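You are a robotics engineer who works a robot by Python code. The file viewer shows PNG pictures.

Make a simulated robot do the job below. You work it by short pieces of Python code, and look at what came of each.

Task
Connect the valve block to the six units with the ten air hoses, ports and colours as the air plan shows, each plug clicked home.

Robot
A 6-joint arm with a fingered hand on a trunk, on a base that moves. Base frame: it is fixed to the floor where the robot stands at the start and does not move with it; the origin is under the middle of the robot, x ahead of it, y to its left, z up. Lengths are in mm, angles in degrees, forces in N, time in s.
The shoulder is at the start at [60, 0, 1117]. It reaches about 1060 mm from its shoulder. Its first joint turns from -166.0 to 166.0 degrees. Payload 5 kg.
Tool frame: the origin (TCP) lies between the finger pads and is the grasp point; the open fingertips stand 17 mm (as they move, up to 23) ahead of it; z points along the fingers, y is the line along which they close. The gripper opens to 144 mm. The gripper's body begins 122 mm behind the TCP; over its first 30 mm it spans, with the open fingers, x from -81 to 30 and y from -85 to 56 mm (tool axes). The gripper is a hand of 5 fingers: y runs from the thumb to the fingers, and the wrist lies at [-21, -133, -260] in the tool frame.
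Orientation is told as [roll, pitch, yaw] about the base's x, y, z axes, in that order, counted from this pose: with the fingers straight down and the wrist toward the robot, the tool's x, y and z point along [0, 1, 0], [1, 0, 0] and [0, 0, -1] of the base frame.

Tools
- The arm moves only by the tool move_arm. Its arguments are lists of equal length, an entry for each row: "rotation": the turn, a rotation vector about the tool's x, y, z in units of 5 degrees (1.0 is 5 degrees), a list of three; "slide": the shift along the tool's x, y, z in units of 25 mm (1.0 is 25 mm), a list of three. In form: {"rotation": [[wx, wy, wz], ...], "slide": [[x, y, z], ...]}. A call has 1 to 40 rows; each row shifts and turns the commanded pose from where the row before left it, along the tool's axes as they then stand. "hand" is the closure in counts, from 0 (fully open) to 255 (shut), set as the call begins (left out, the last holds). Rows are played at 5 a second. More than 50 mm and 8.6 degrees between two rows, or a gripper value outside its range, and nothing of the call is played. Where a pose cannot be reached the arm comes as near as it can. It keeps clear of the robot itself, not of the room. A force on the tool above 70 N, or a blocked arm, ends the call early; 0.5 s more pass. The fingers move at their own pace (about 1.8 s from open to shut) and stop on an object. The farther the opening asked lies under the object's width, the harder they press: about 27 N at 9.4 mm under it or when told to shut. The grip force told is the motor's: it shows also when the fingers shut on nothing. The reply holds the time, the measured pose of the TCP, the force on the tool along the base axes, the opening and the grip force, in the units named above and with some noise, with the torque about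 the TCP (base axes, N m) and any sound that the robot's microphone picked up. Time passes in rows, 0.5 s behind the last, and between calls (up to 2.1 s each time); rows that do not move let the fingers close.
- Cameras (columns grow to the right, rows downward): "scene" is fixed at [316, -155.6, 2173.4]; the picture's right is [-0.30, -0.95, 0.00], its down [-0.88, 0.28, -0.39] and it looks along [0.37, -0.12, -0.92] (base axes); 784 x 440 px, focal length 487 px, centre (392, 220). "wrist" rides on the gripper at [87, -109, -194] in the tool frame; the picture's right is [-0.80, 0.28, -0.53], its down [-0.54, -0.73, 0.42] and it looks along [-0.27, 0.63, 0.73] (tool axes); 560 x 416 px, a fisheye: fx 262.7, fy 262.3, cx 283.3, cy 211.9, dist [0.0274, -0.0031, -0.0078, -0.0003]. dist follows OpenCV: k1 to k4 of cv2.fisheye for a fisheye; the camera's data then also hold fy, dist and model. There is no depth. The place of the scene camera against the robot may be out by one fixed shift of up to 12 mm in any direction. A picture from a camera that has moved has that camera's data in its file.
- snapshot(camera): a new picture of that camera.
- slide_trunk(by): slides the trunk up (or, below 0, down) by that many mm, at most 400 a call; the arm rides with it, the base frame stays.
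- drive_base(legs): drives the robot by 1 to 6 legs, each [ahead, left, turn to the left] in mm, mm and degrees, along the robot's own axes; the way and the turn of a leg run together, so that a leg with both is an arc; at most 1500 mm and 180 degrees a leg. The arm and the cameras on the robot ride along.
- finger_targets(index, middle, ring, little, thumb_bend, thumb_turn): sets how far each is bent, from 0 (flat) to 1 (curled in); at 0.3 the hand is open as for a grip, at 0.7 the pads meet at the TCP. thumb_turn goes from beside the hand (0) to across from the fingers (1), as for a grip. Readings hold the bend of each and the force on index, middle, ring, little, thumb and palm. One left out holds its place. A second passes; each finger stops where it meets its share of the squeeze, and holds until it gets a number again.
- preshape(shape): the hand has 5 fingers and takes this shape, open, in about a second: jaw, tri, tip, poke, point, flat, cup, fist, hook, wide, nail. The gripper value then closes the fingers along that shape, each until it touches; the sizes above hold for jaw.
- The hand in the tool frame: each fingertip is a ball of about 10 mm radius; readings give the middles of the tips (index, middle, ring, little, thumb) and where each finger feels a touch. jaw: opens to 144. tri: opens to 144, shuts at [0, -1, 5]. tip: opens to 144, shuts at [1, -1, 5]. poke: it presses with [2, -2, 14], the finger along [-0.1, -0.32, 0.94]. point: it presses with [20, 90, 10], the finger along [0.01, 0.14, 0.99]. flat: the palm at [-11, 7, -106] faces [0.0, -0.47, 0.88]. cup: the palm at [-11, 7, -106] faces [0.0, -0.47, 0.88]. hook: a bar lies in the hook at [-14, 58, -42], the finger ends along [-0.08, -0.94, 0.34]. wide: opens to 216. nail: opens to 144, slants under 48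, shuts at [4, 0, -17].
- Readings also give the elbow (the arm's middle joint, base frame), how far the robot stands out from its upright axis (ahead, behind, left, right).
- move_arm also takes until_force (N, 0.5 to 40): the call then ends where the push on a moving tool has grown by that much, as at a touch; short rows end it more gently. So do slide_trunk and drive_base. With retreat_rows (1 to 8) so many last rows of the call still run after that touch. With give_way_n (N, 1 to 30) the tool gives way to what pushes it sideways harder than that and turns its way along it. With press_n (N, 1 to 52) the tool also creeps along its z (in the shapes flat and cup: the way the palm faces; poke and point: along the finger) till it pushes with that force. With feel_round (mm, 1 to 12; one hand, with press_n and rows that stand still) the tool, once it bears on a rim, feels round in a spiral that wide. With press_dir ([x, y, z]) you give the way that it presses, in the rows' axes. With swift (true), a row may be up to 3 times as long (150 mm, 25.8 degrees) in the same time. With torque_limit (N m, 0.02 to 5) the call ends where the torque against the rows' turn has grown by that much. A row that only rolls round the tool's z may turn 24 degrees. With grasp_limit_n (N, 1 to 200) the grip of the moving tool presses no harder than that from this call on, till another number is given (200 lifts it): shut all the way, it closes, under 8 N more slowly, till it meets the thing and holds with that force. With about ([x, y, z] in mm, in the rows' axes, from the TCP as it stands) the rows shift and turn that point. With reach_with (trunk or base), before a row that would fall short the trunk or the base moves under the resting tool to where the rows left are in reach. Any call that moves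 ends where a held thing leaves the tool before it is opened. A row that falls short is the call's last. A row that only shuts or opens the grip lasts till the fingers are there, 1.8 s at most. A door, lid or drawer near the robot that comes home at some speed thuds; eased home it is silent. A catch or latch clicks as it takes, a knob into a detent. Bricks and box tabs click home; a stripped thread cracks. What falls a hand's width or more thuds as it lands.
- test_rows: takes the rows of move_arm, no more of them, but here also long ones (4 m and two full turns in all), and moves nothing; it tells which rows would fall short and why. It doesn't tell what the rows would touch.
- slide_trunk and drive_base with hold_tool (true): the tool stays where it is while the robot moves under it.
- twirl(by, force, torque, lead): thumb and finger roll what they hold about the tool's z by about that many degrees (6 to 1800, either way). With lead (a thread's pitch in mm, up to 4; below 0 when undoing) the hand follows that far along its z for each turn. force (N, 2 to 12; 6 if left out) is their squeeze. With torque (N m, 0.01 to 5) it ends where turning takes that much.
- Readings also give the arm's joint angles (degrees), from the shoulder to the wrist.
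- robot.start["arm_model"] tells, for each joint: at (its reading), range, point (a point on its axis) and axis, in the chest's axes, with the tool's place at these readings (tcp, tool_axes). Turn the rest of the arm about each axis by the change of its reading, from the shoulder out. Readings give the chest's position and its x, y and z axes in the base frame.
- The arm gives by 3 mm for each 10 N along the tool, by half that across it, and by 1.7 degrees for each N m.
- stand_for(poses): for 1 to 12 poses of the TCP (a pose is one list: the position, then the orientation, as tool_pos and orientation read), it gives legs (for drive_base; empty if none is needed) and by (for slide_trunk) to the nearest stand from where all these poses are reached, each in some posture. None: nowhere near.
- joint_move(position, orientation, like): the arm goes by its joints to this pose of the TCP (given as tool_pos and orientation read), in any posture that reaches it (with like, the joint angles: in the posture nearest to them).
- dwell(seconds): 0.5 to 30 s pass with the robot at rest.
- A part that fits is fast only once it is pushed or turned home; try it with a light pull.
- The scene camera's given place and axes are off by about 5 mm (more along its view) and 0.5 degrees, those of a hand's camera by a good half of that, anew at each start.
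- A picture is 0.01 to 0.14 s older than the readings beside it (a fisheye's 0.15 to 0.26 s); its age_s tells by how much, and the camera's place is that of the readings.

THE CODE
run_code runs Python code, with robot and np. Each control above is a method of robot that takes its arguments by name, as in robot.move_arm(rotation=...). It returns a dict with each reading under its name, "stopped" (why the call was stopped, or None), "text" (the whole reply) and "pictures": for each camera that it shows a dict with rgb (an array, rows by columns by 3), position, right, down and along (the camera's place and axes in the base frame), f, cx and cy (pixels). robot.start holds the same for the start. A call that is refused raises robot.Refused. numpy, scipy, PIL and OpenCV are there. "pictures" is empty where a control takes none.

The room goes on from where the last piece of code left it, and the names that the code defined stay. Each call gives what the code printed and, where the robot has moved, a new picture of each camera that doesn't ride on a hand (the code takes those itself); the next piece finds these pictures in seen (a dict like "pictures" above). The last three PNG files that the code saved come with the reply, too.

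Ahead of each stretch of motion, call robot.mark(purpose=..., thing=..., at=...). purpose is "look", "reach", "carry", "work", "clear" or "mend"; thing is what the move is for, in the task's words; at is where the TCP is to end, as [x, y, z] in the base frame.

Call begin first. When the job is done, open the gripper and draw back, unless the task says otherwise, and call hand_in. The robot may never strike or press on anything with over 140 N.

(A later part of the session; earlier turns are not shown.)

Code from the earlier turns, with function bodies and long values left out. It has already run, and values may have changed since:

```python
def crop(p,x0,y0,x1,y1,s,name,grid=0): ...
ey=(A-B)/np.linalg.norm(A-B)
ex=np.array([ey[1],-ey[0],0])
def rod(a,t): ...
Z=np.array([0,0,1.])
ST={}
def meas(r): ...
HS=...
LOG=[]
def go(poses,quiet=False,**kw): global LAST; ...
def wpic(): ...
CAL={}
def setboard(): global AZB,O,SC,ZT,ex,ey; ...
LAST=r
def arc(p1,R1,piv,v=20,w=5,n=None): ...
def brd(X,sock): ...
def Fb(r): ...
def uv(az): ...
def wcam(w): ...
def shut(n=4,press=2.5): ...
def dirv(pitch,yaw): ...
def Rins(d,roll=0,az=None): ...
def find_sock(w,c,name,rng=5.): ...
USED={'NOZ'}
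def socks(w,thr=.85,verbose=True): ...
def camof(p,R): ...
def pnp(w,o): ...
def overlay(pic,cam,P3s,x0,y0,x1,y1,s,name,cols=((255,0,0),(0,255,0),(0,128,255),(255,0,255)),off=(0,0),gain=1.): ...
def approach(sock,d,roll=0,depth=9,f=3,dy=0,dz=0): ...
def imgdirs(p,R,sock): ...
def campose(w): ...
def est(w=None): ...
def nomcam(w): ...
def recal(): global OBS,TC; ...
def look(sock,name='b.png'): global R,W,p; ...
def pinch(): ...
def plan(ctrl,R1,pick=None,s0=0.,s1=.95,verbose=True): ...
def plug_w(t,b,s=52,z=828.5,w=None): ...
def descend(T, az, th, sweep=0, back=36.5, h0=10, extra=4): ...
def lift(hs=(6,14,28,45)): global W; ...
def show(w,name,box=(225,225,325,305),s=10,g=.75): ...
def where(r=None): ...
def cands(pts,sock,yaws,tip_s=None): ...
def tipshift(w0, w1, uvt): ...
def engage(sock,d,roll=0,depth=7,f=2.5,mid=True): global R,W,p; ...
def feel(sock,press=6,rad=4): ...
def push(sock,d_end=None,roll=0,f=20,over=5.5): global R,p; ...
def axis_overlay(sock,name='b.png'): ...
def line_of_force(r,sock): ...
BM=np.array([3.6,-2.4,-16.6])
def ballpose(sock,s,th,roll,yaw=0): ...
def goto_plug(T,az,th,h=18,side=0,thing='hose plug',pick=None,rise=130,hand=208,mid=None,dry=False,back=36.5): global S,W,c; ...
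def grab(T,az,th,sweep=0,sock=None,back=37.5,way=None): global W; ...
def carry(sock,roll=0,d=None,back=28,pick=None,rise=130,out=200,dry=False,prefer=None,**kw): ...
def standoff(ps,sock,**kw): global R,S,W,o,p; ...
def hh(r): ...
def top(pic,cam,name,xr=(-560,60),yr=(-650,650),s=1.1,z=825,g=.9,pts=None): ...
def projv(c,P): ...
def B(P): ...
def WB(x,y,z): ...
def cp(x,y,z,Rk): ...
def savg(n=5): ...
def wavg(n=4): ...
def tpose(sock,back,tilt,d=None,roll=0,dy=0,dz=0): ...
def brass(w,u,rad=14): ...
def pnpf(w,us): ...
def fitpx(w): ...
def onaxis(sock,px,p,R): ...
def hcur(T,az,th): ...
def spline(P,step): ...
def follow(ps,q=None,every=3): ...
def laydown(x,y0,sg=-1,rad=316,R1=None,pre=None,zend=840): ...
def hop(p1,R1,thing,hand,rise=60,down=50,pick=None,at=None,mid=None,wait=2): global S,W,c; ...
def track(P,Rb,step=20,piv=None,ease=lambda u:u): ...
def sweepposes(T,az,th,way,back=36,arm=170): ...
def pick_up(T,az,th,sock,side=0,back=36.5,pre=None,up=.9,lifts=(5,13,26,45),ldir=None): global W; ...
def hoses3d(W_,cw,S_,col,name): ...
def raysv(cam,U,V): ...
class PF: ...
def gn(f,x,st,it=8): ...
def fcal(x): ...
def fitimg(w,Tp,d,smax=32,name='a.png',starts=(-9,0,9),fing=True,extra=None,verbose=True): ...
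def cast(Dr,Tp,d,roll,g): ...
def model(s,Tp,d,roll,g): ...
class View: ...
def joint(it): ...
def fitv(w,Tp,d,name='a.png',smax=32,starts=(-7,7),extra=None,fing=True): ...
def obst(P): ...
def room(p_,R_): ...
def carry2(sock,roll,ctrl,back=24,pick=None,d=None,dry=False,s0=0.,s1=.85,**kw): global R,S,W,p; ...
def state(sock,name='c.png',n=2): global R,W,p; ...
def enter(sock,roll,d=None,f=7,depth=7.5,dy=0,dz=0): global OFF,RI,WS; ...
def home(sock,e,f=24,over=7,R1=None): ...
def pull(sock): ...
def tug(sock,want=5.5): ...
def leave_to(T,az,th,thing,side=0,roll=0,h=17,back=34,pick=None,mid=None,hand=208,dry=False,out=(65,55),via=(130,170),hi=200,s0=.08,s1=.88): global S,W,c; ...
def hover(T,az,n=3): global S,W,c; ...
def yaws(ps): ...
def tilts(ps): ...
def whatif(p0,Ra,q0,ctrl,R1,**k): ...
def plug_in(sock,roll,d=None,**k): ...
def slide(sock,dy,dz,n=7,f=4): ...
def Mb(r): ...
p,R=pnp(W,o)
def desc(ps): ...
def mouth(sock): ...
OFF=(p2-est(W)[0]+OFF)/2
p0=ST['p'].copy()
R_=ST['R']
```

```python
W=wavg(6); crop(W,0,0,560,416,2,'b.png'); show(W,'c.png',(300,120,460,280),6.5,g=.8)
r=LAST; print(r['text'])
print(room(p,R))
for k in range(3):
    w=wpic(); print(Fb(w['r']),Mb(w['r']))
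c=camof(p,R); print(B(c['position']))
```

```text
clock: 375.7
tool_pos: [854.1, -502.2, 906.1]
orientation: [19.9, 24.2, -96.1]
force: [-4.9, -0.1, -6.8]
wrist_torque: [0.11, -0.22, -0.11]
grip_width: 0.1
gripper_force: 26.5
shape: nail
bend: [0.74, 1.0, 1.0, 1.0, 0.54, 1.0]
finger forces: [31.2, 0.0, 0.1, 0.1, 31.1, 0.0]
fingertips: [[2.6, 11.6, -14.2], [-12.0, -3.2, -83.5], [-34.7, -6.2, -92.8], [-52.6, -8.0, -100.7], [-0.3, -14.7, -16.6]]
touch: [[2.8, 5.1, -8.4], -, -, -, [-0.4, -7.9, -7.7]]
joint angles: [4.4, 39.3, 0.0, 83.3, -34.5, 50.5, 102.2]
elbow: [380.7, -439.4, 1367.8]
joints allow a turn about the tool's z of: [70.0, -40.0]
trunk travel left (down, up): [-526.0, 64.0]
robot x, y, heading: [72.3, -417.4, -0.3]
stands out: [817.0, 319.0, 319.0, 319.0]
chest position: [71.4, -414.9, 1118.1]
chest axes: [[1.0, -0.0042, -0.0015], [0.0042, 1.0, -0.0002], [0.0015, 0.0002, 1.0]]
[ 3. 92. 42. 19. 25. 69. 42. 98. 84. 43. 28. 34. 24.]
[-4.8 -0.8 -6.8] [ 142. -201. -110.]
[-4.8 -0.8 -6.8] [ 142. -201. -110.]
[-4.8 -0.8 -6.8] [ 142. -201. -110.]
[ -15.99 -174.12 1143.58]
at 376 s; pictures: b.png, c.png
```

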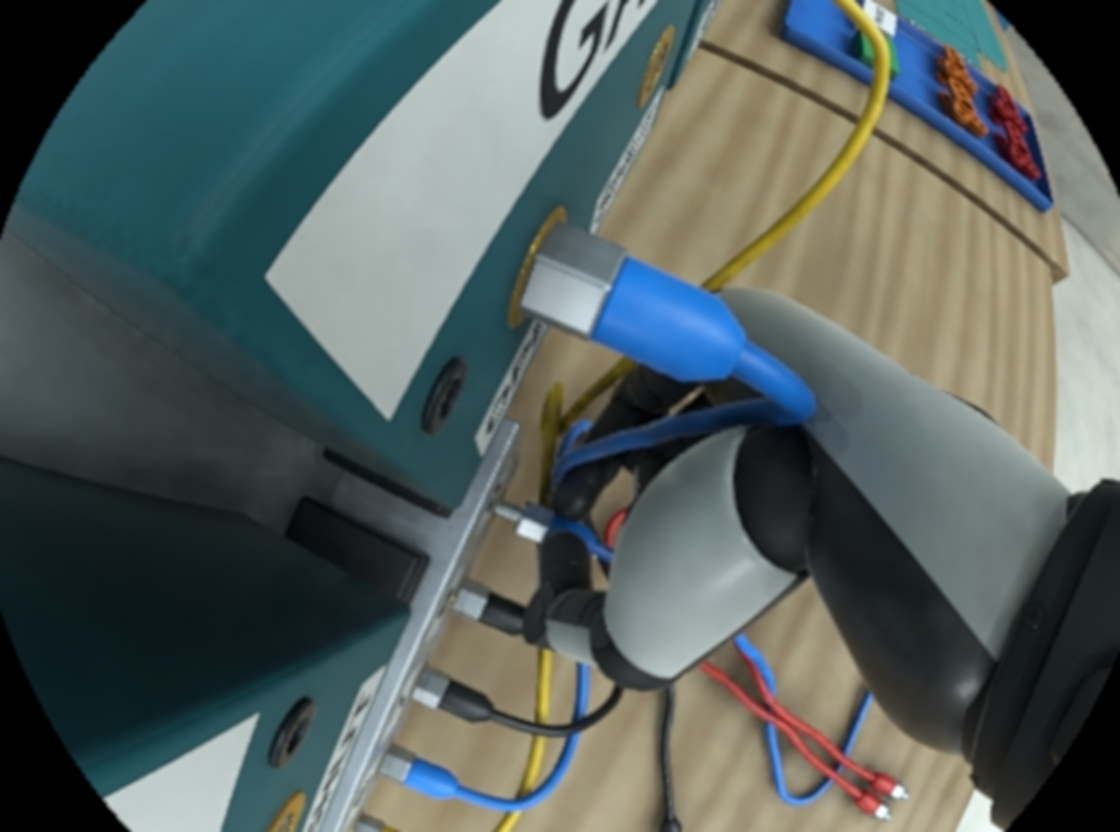

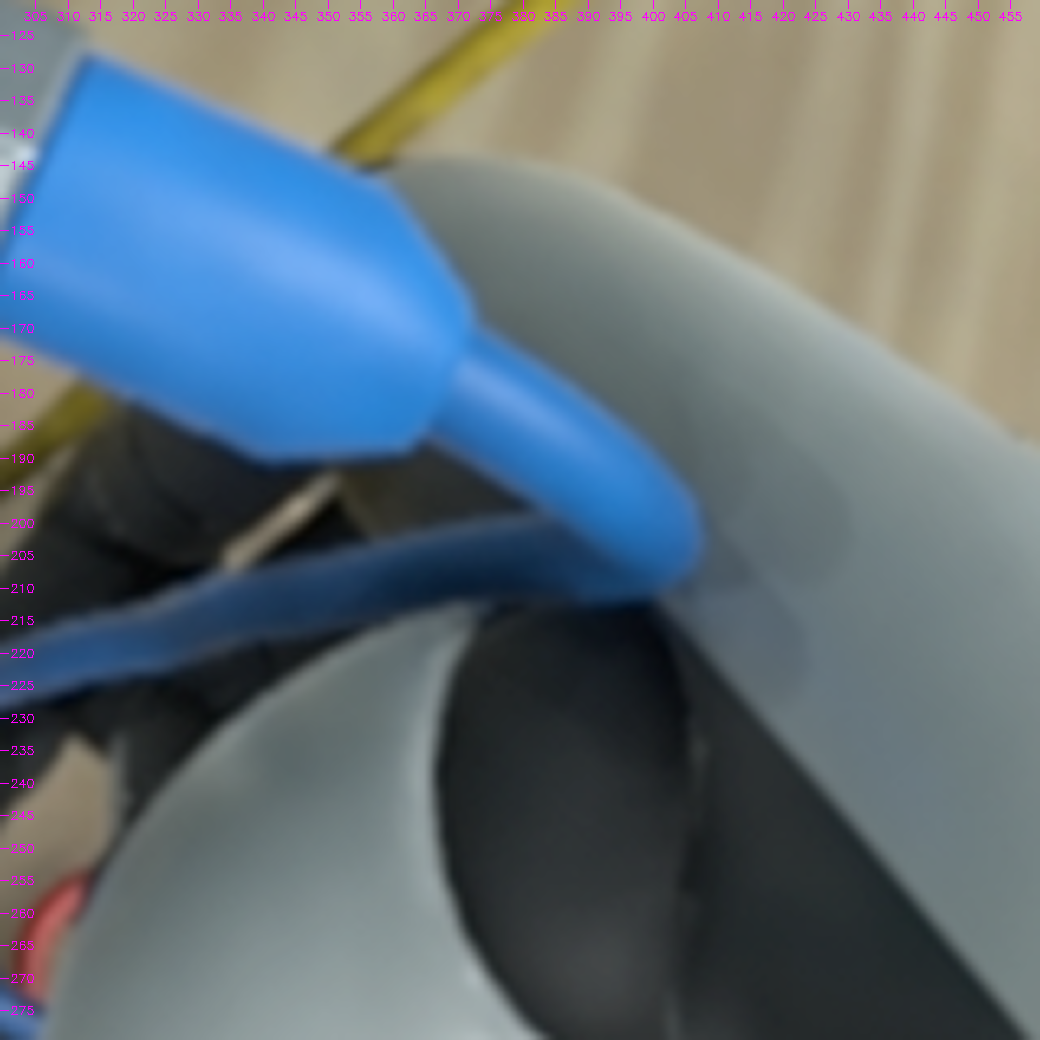

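```python
fr=[r for r in LOG if r['gripper_force']<1 and np.linalg.norm(r['force'])<2.2]
print(len(fr),np.std([r['force'] for r in fr],0),np.std([r['wrist_torque'] for r in fr],0),np.mean([r['wrist_torque'] for r in fr],0))
for i in [47,48,50,51,52,77,78,79,103,104,111,112,113,114,115,132,133,134,135,136,137]:
    r=LOG[i]; k=min(CAL['P'],key=lambda k:np.linalg.norm(CAL['P'][k]-meas(r)[0]-ex*30)); rr=brd(meas(r)[0],k)
    print(i,k,rr.round(1),Fb(r),(Mb(r)+np.cross(rr,Fb(r))).round(),'pitch of hand',np.degrees(np.arcsin((meas(r)[1].T@ex)[2])).round(1))
```

```text
33 [0.62 0.48 0.65] [0.03 0.03 0.03] [ 0.01 -0.01 -0.  ]
47 L6 [-45.   -6.9 -15.1] [-8.5 -3.4  0.5] [ 26. 153. 404.] pitch of hand 20.9
48 L6 [-43.6  -5.2 -14.9] [-7.6 -1.5  2.1] [ 42. 176. 286.] pitch of hand 21.0
50 L6 [-32.1   1.3 -14.3] [ 0.5 -0.   1.5] [ 74. 102.   9.] pitch of hand 22.2
51 L6 [-28.9   1.6 -13.1] [-4.   0.2  0.1] [ 2. -6. 31.] pitch of hand 22.8
52 L6 [-16.1  -0.9  -9.5] [-22.2  -1.    3.7] [-22. 128. -74.] pitch of hand 26.8
77 GaO [-52.2  -2.1 -12.5] [-4.5 -0.6 -5. ] [  29. -110.  -38.] pitch of hand 2.8
78 GaO [-42.4  -2.7  -9.6] [ 0.6 -0.4 -0.9] [ 28.  31. -51.] pitch of hand 3.0
79 GaO [-40.4  -1.5 -10.2] [-8.1 -1.8  1.8] [  2. 138. -49.] pitch of hand 5.2
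103 L7 [-32.9   3.9 -11.8] [ 1.2 -1.5 -1.1] [  4. 176. -35.] pitch of hand 14.1
104 L7 [-20.5   3.4  -8.3] [-13.9  -2.4   2.1] [ -5.  39. -44.] pitch of hand 13.8
111 L8 [-34.6   0.5  -9.5] [-2.1  0.6  0.9] [ -24.  -85. -130.] pitch of hand 17.6
112 L8 [-33.8   2.1 -11.1] [-1.5  0.6  2. ] [-155.  -22. -207.] pitch of hand 17.6
113 L8 [-29.1   1.8 -11.5] [-8.4  1.4  1.5] [-226.  -49. -206.] pitch of hand 17.4
114 L8 [-18.5   0.   -9.5] [-29.   -0.1   6.1] [-242.  -22. -477.] pitch of hand 17.8
115 L8 [-18.4  -0.2 -10.1] [-6.7 -1.8  1.8] [-186.  -56. -278.] pitch of hand 17.9
132 L9 [-60.4   4.5 -13.1] [-1.7 -0.8  0.1] [-7.  8. 36.] pitch of hand 20.9
133 L9 [-35.3   1.2  -8.5] [-1.4 -0.6 -1.3] [ -3. -64.  -7.] pitch of hand 18.7
134 L9 [-33.7   1.2 -12. ] [-1.   0.6  1.5] [-51.  -7. -59.] pitch of hand 18.8
135 L9 [-31.5   1.  -13. ] [-3.5 -0.7  0.2] [ -2.   3. -55.] pitch of hand 18.8
136 L9 [-31.1   0.3 -11.8] [-2.  -0.3  0.4] [   1. -125.  -70.] pitch of hand 19.1
137 L9 [-29.8   1.   -8.4] [-4.8 -0.8 -6.8] [ 128. -363.  -81.] pitch of hand 18.9
at 376 s; pictures: none, as the robot has not moved
```

```python
def rollabout(sock,deg,shift=np.zeros(3),n=4,piv=None):
    p0=ST['p'].copy(); R0=ST['R']; P=p0+R0@(np.array([1,-1.7,-6.]) if piv is None else piv); out=[]
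    for i in range(1,n+1):
        Q=rod(ex,np.radians(deg*i/n)); out.append((P+Q@(p0-P)+shift*i/n,Q@R0))
    return out
ps=rollabout('L9',-11,-Z*1.5+ex*.5)
print(room(*ps[-1]),room(ps[-1][0]+ex*18,ps[-1][1]),B(ps[-1][0]+ex*18+ps[-1][1]@HS[0,:3]))
go(ps,quiet=True); e=state('L9'); print(brd(p+R@np.array([1,-1.7,-6]),'L9'),mouth('L9'),LAST['finger forces'],LAST.get('touch')); crop(W,0,0,560,416,2,'b.png')
```

```text
[-2. 89. 56. 26. 22. 67. 38. 96. 82. 43. 30. 32. 16.] [-10.  72.  43.  10.  13.  54.  25.  79.  68.  26.  14.  21.  11.] [   4.02 -132.64 1133.84]
tip [ 5.56 -0.67  0.12] F [-7.7 -1.8 -3.2] grip 0.1 27.0 [[2.6, 11.6, -14.2], [-0.3, -14.7, -16.6]] heard None shift [ 1.  -0.5]
[-29.41  -0.69  -3.69] [ 424. -312.   54.] [29.3, 0.0, 0.0, 0.0, 31.1, 0.0] [[0.6, 6.3, -8.3], None, None, None, [0.5, -8.3, -8.0]]
at 377 s; pictures: scene, c.png, b.png
```

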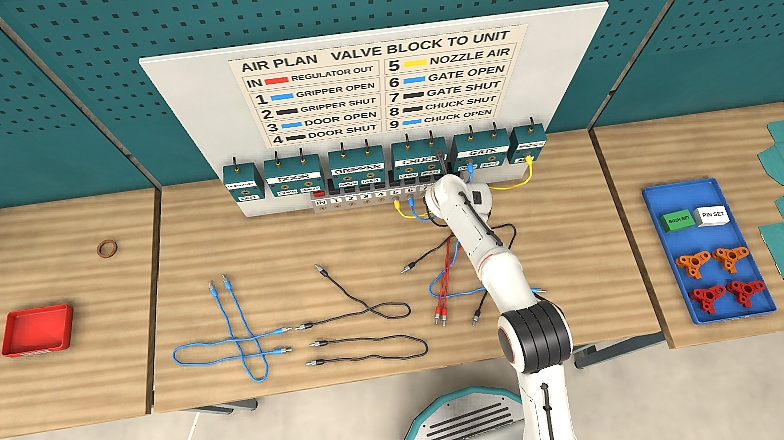

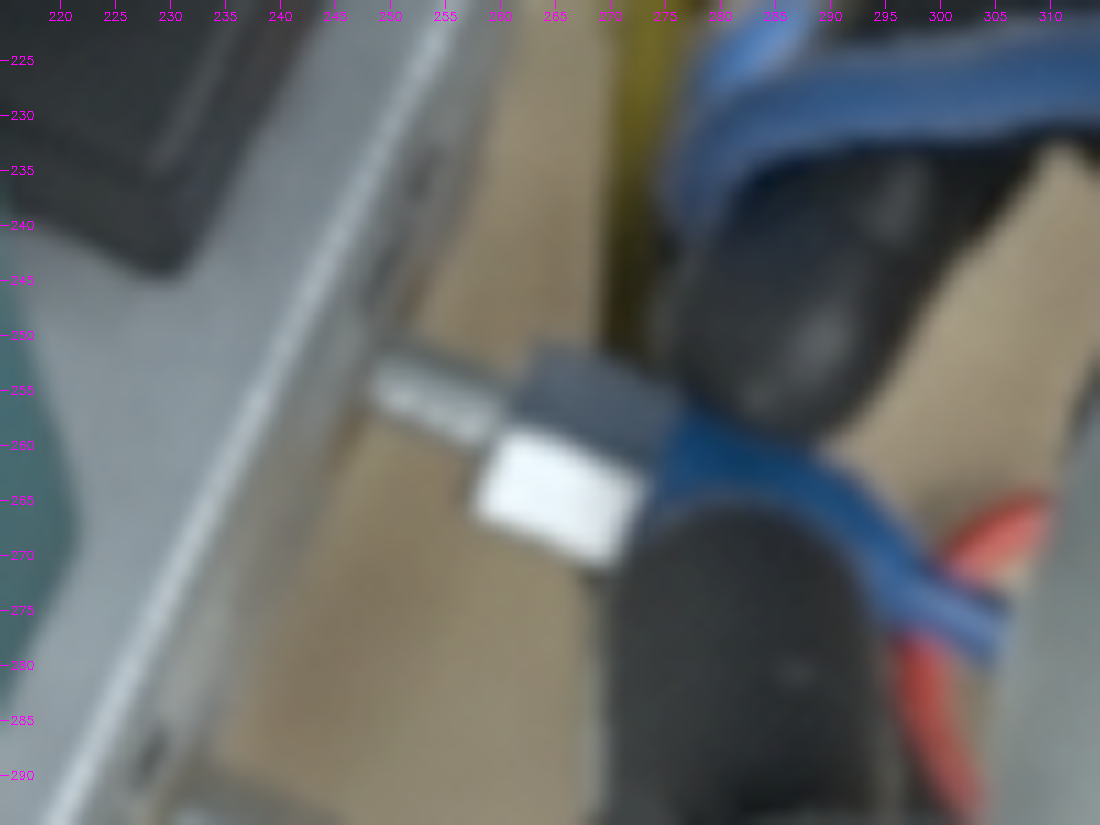

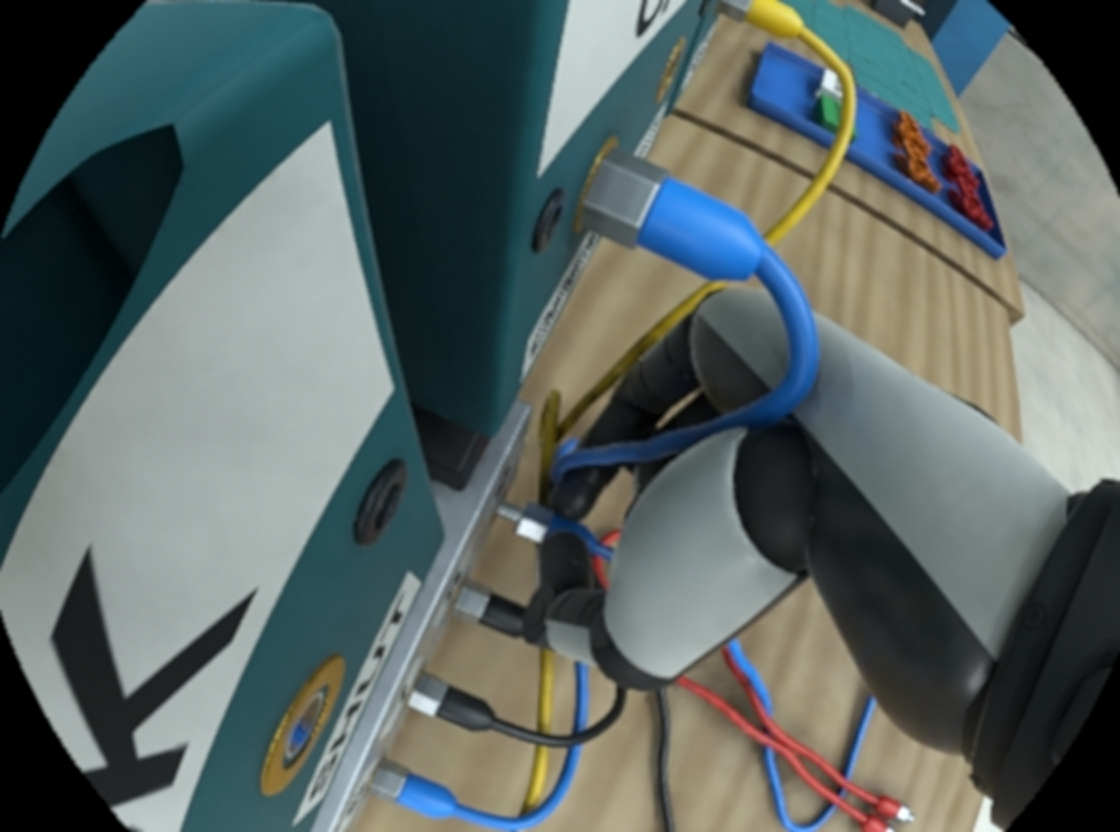

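```python
p0=ST['p'].copy(); R_=ST['R']
go([(p0+ex*s+Z*z+ey*y,R_) for s,z,y in ((.5,-1.2,-.2),(2.5,-1.6,-.4),(4.5,-1.6,-.4),(6.5,-1.6,-.4))],until_force=10,quiet=True); print(LAST['stopped'] and LAST['stopped'][:18])
e=state('L9'); print(brd(p+R@np.array([1,-1.7,-6]),'L9'),mouth('L9'),LAST['finger forces'],LAST.get('touch')); crop(W,0,0,560,416,2,'b.png')
```

```text
None
tip [ 9.58 -0.63 -0.05] F [-13.5  -0.9  -1.9] grip 0.1 26.3 [[2.6, 11.6, -14.2], [-0.3, -14.7, -16.6]] heard None shift [ 1. -0.]
[-25.37  -0.58  -4.05] [ 338. -522.  -29.] [29.3, 0.0, 0.0, 0.0, 31.8, 0.1] [[1.2, 5.9, -8.4], None, None, None, [0.5, -8.0, -8.4]]
at 378 s; pictures: scene, c.png, b.png
```

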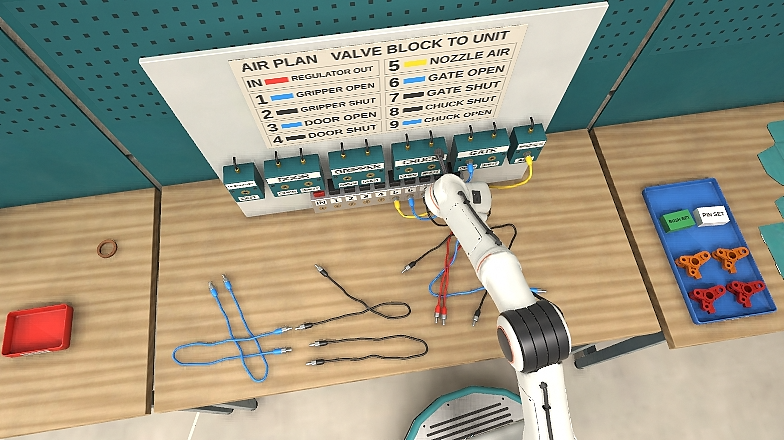

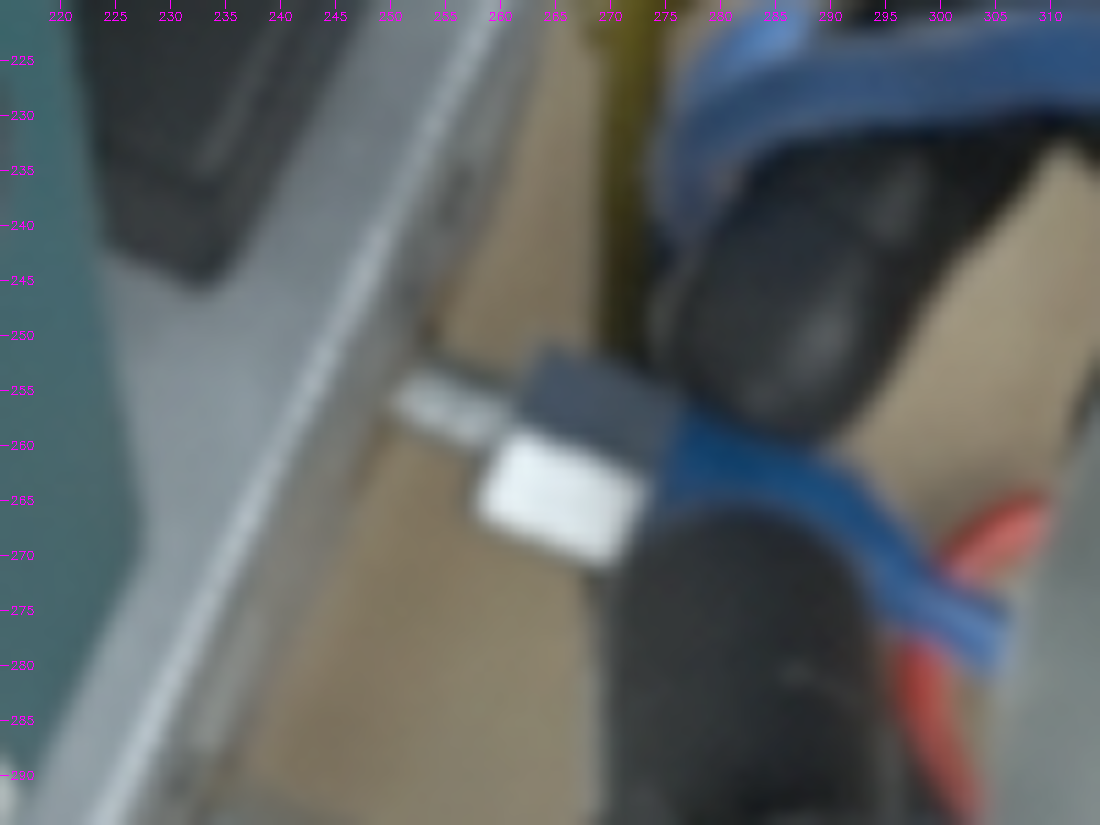

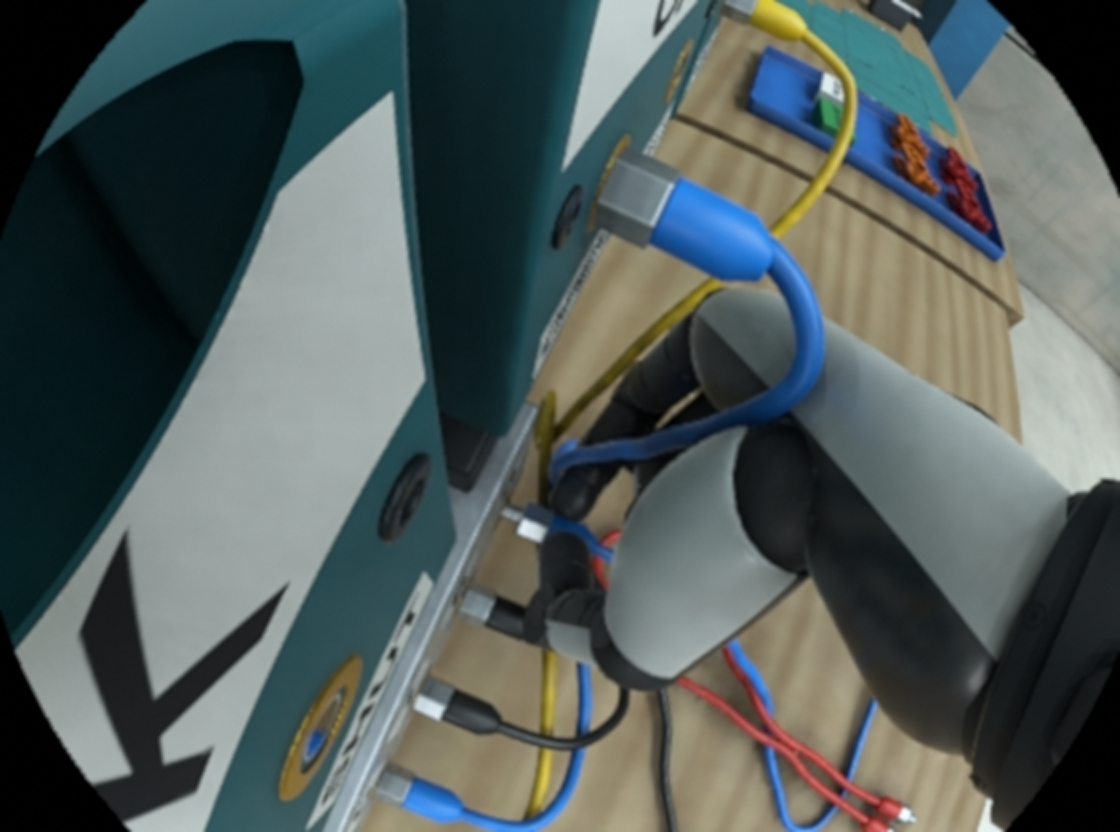

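```python
def pushturn(steps,piv=np.array([1,-1.7,-6.])):
    # steps: (forward, dy, dz, pitch up, yaw ccw, roll), all about the pinch
    p0=ST['p'].copy(); R0=ST['R']; P=p0+R0@piv; out=[]
    for s,dy,dz,pi_,ya,ro in steps:
        Q=rod(Z,np.radians(ya))@rod(ey,np.radians(-pi_))@rod(ex,np.radians(ro)); out.append((P+Q@(p0-P)+ex*s+ey*dy+Z*dz,Q@R0))
    return out
ps=pushturn([(.5,0,0,2,0,1),(2,0,0,3.5,0,2),(4.5,0,0,4.5,0,2.5),(7,0,0,5,-1,3),(9.5,0,0,5,-2,3),(12,0,0,5,-3,3)])
go(ps,until_force=14,quiet=True); print(LAST['stopped'] and LAST['stopped'][:18]); sn='snap' in str(LAST.get('heard',''))
e=state('L9'); print(brd(p+R@np.array([1,-1.7,-6]),'L9'),mouth('L9'),LAST['finger forces'],LAST.get('touch')); crop(W,0,0,560,416,2,'b.png')
if sn: pull('L9')
```

```text
stopped in row 6: 
tip [12.94 -1.55  3.54] F [-4.2  1.   0.7] grip 1.5 27.0 [[2.6, 11.6, -14.2], [-3.0, -14.7, -16.9]] heard None shift [0.7 2.1]
[-21.58  -0.57  -3.17] [185. -42.  28.] [29.3, 0.0, 0.0, 0.0, 35.5, 0.0] [[0.3, 4.7, -7.8], None, None, None, [-0.9, -10.0, -9.5]]
at 380 s; pictures: scene, c.png, b.png
```

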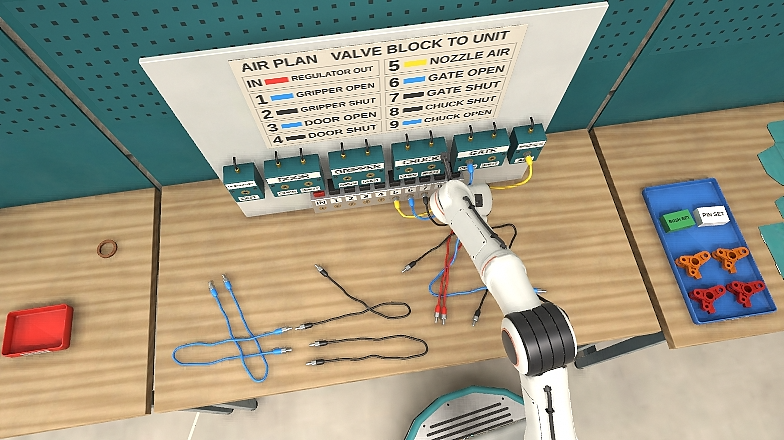

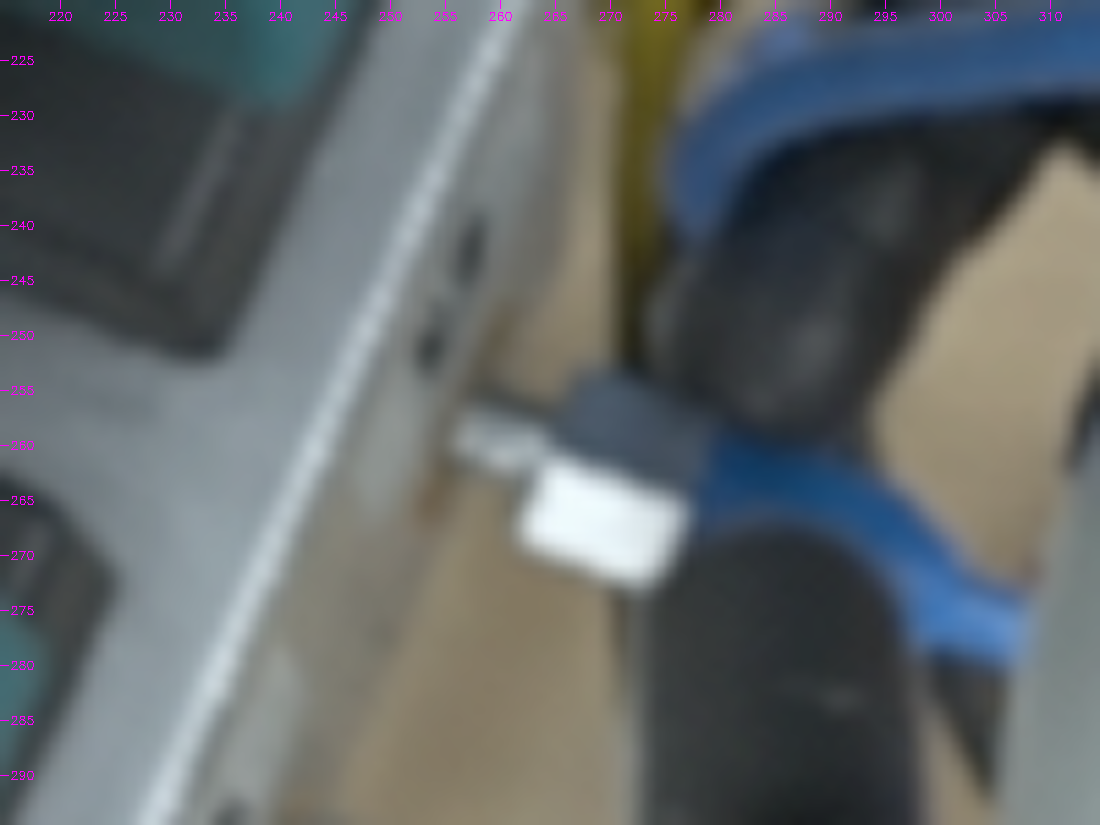

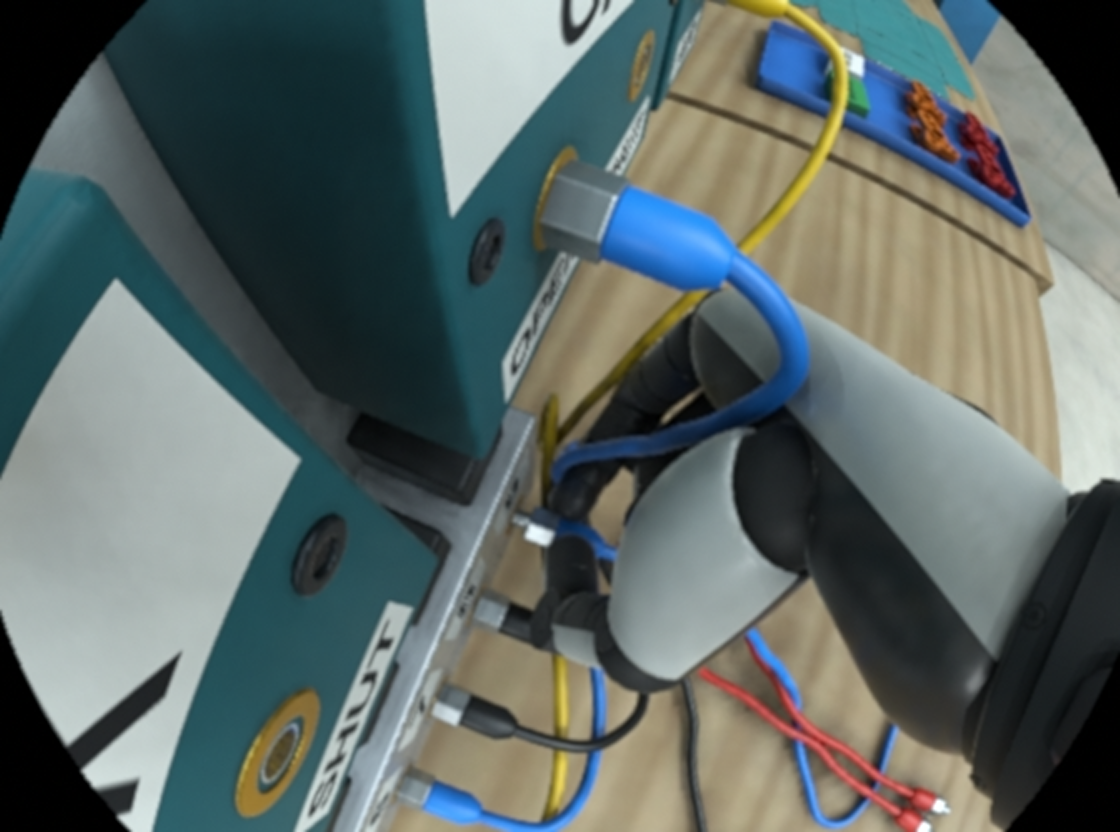

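```python
ps=pushturn([(s,.3*k,0,1.0*k,-3*k,0) for s,k in ((3,.1),(6,.3),(9,.5),(11.5,.7),(14,.9),(16,1),(18,1))])
go(ps,until_force=29,quiet=True); print(LAST['stopped'] and LAST['stopped'][:18]); sn='snap' in str(LAST.get('heard',''))
e=state('L9'); print(brd(p+R@np.array([1,-1.7,-6]),'L9'),mouth('L9'),LAST['finger forces'],LAST.get('touch')); crop(W,0,0,560,416,2,'b.png')
if sn: pull('L9')
```

```text
stopped in row 7: 
tip [19.03 -4.49  4.41] F [-9.7  0.6  1.2] grip 2.1 27.1 [[2.6, 11.6, -14.2], [-5.1, -14.6, -18.0]] heard None shift [0.2 5. ]
[-15.18  -1.07  -3.01] [205. -88.   1.] [29.2, 0.1, 0.0, 0.0, 35.1, 0.0] [[0.6, 5.2, -7.4], None, None, None, [-2.7, -9.3, -10.7]]
at 382 s; pictures: scene, c.png, b.png
```

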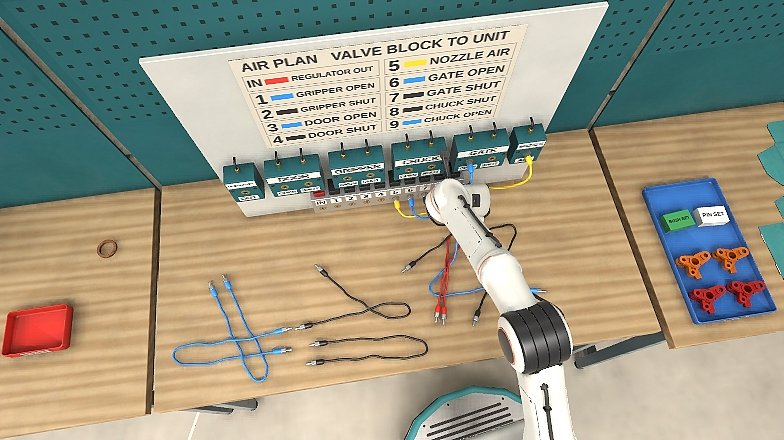

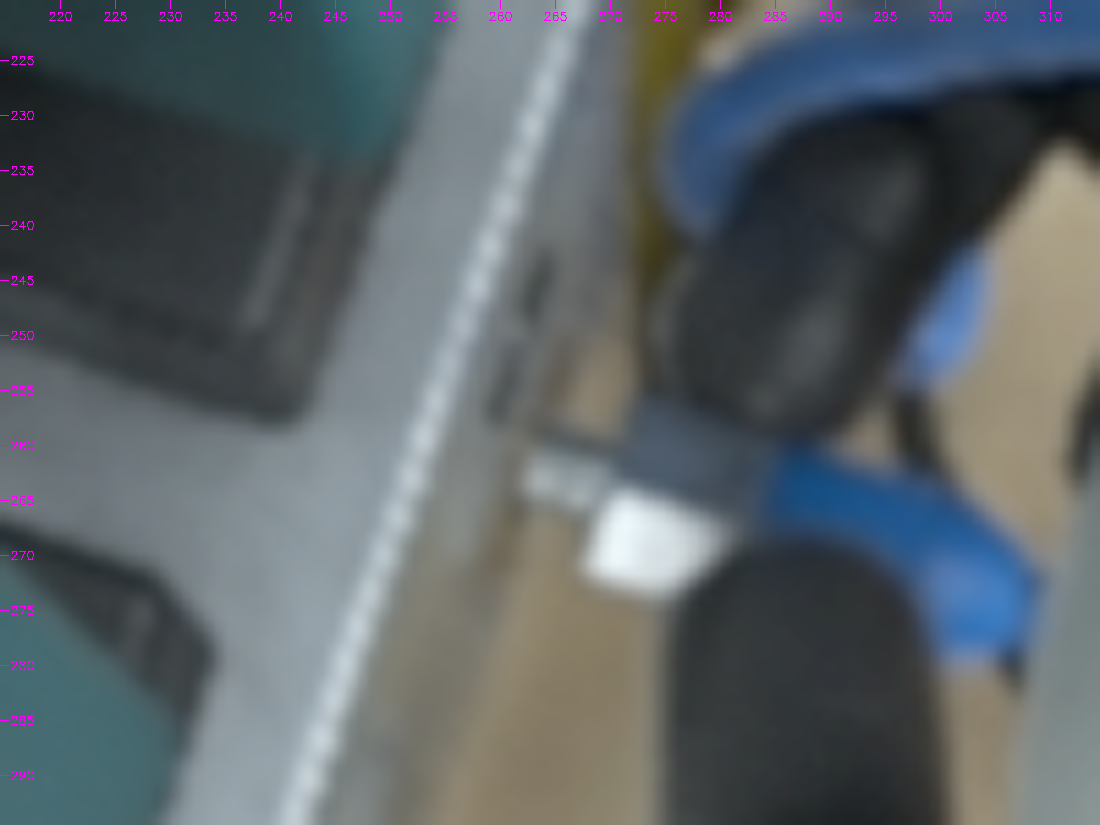

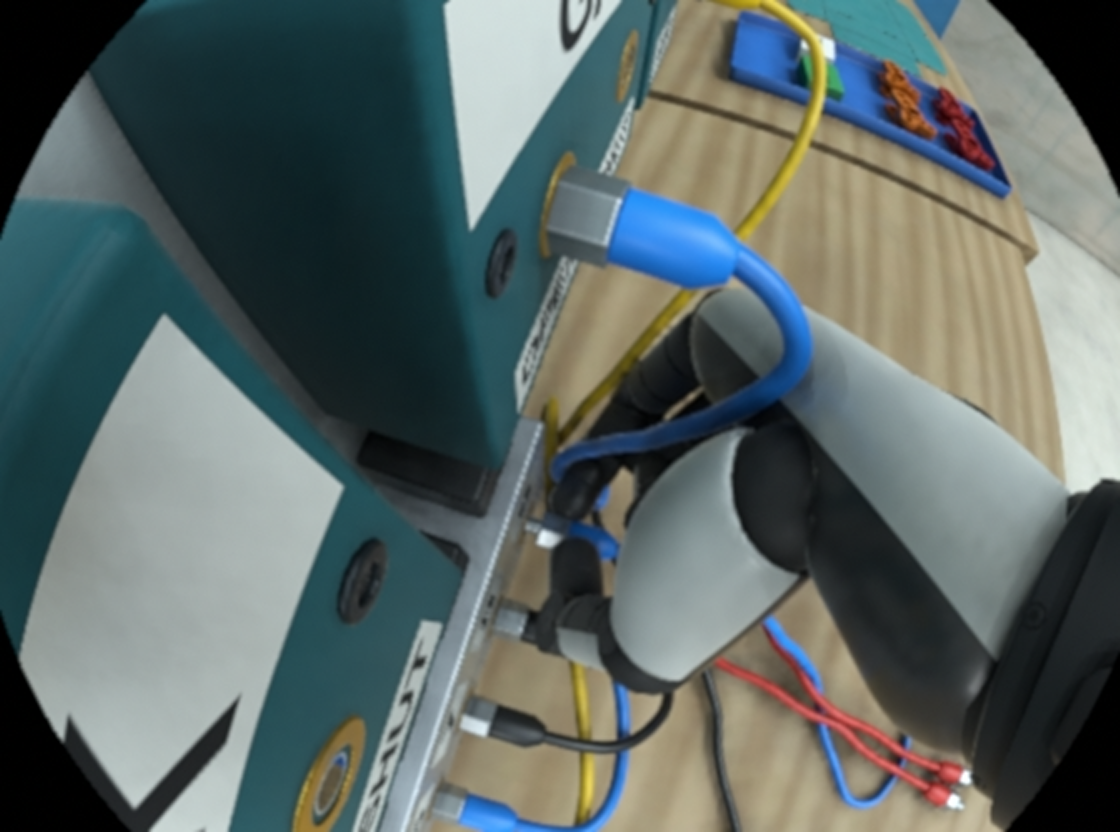

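```python
ST['p'],ST['R']=p+ex*1.8,R
p1,R1=ballpose('L9',30,27,22,-12); p1=p1-Z*.3
print(room(p1,R1),room(p1+ex*17,R1),B(p1+ex*17+R1@HS[0,:3]))
robot.mark(purpose='mend',thing='blue hose plug in port 9',at=p1.round().tolist())
mid=ST['p']-ex*4
ps=[(ST['p']-ex*2,R),(ST['p']-ex*3,R),(mid,R)]; sv=ST['p']; ST['p']=mid; ps+=arc(p1,R1,BM,n=5); ST['p']=sv
r=go(ps+[ps[-1]],hand=222)
W=wavg(3); o=socks(W,.74); p,R=pnp(W,o); print(brd(p+R@BM,'L9'),brd(est(W)[0]+OFF+R@BM,'L9'))
crop(W,0,0,560,416,2,'b.png'); show(W,'c.png',(215,220,315,295),11)
```

```text
[-2. 82. 53. 31. 37. 79. 48. 90. 72. 49. 29. 41. 11.] [-11.  66.  40.  16.  28.  67.  33.  76.  59.  32.  15.  27.   5.] [   2.99 -166.09 1133.41]
t 384.2 stop None p [857.8, -498.0, 898.4] F [-0.5, -0.5, 0.6] w 19.3 0.1 q [0, 42, 81, -46, 59, 124] tr 1117.6 {"joints allow a turn about the tool's z of": [130.0, -50.0]}
   meas-cmd [-0.07  2.65  0.63] [-0.33  0.23  0.44]
  GaS [-0.2  0.1] 0.79;  L9 [-1.   2.8] 0.41;
pnp 1 [-0.08 -0.01  0.02 -0.   -0.01 -0.  ] rms 0.0
[-30.13   1.69   1.1 ] [-30.1    1.58   0.97]
at 384 s; pictures: scene, b.png, c.png
```

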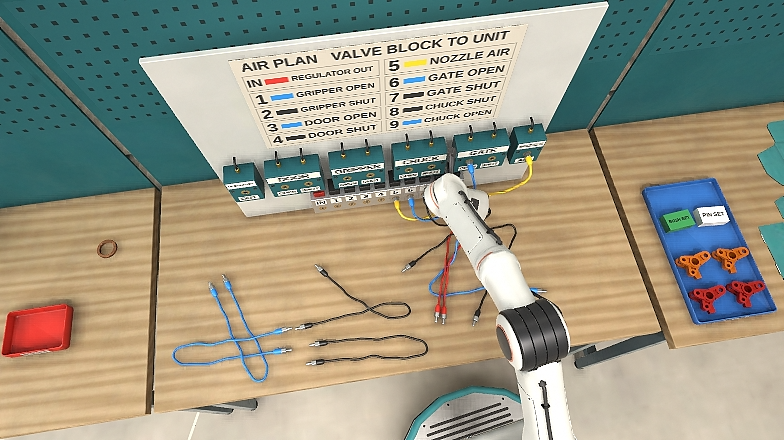

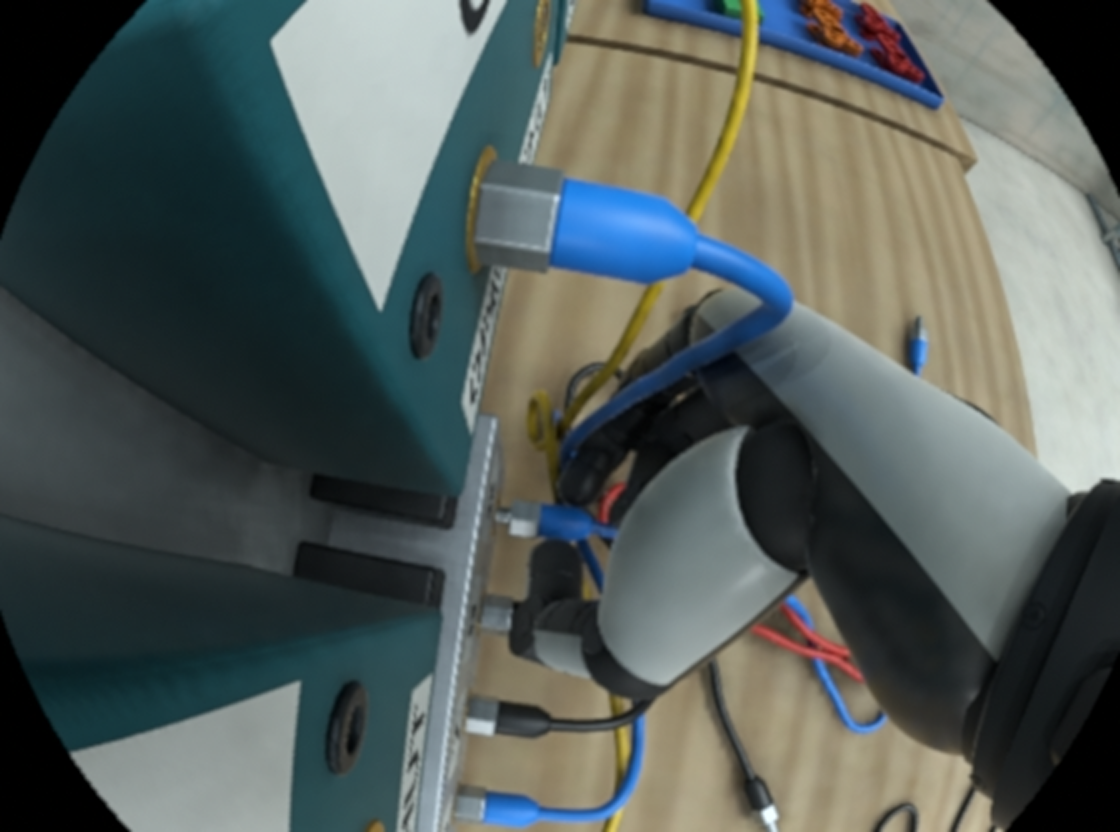

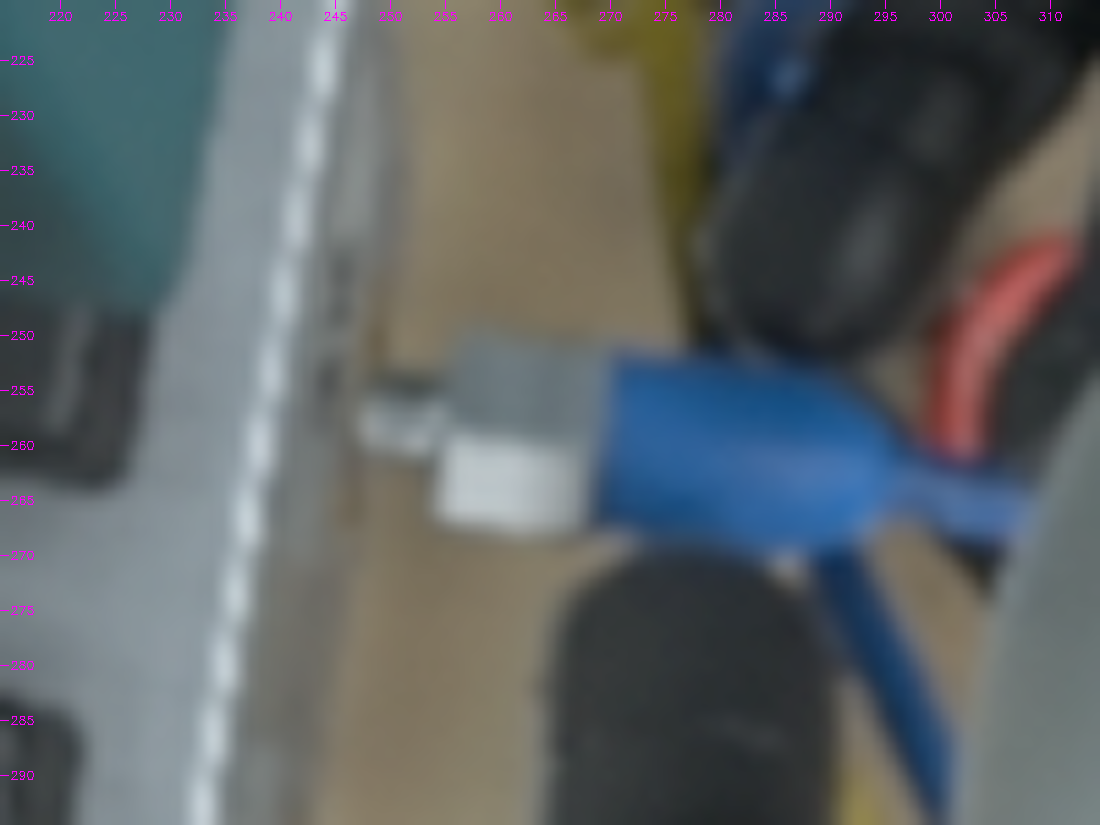

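```python
ST['p'],ST['R']=p,R; OFF=p-est(W)[0]
pc=p-ey*1.2-Z*1.3
r=go([(pc,R)]*3,hand=255,grasp_limit_n=200)
TIP=R.T@(CAL['P']['L9']+10*ex-pc); WS=wavg(2)
e=state('L9'); print(mouth('L9'), LAST['finger forces'], LAST.get('touch'))
if LAST['grip_width']>7 and np.linalg.norm(Fb(LAST))<5:
    robot.mark(purpose='work',thing='blue hose plug into port 9',at=(ST['p']+ex*6).round().tolist())
    ps=pushturn([(s,.03*s,0,0,0,0) for s in (3,6,9,12,14.5,17,19,21)],BM)
    go(ps,until_force=31,quiet=True); print(LAST['stopped'] and LAST['stopped'][:18]); sn='snap' in str(LAST.get('heard',''))
    e=state('L9'); print(mouth('L9'),LAST['finger forces'],LAST.get('touch'))
    if sn: pull('L9')
```

```text
t 385.3 stop None p [857.4, -500.1, 897.4] F [0.1, -0.5, 0.5] w 10.6 27.0 q [0, 42, 81, -45, 58, 124] tr 1117.6 {'mean force': [-0.75, -0.87, 1.35], 'touch': [[3.5, 6.3, -19.4], None, None, None, [2.5, -11.9, -16.0]], "joints allow a turn about the tool's z of": [130.0, -50.0]}
   meas-cmd [-0.32  0.11 -0.44] [ 0.1  -0.08  0.04]
tip [9.71 0.01 0.01] F [-0.6 -1.   1.4] grip 10.6 27.0 [[5.1, 13.8, -17.6], [2.5, -17.0, -17.7]] heard None shift [ 1. -0.]
[26. 63. -1.] [22.0, 0.0, 0.1, 0.0, 23.9, 0.0] [[3.5, 6.3, -19.4], None, None, None, [2.5, -11.9, -16.0]]
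None
tip [21.01 -0.8  -0.48] F [-24.    0.2   2.8] grip 10.6 27.3 [[4.9, 13.5, -18.4], [-1.7, -14.9, -20.0]] heard snap shift [ 0.8 -2.2]
[191.   8. -59.] [25.1, 0.0, 0.1, 0.0, 33.2, 0.0] [[2.9, 7.3, -19.2], None, None, None, [-1.4, -12.8, -17.7]]
pull -1.3
pull 9.5
at 389 s; pictures: scene, c.png
```

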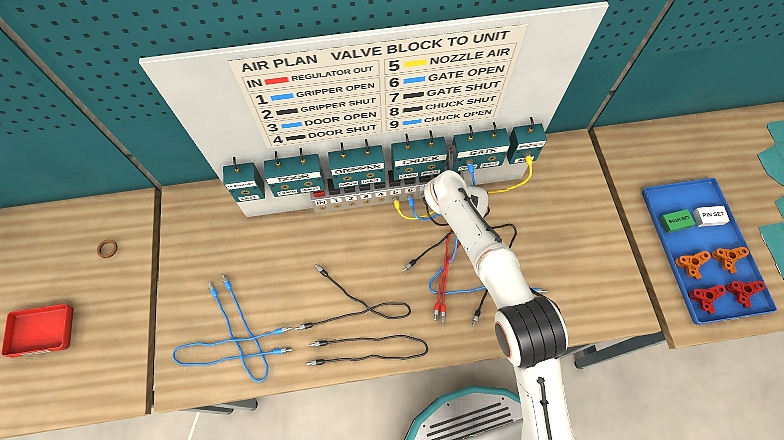

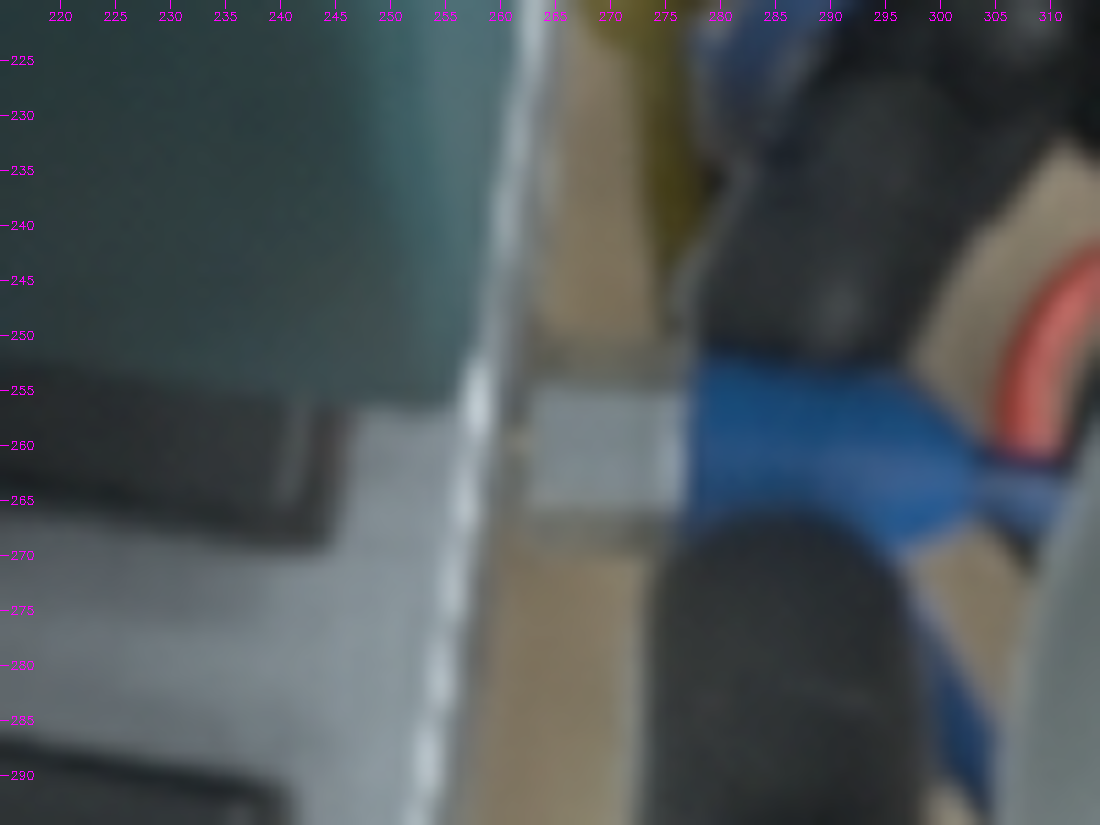

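```python
W=wavg(3); S=savg(5); c=wcam(W); print(USED,Fb(LAST))
top(S,SC,'a.png',(-490,30),(-560,200),1.7,z=828)
top(W,c,'b.png',(-490,30),(-560,200),1.7,z=828)
crop(W,0,0,560,416,2,'c.png')
```

```text
{'L9', 'L7', 'L6', 'L8', 'L5', 'NOZ', 'GaO'} [9.5 0.4 1.7]
at 389 s; pictures: a.png, b.png, c.png
```

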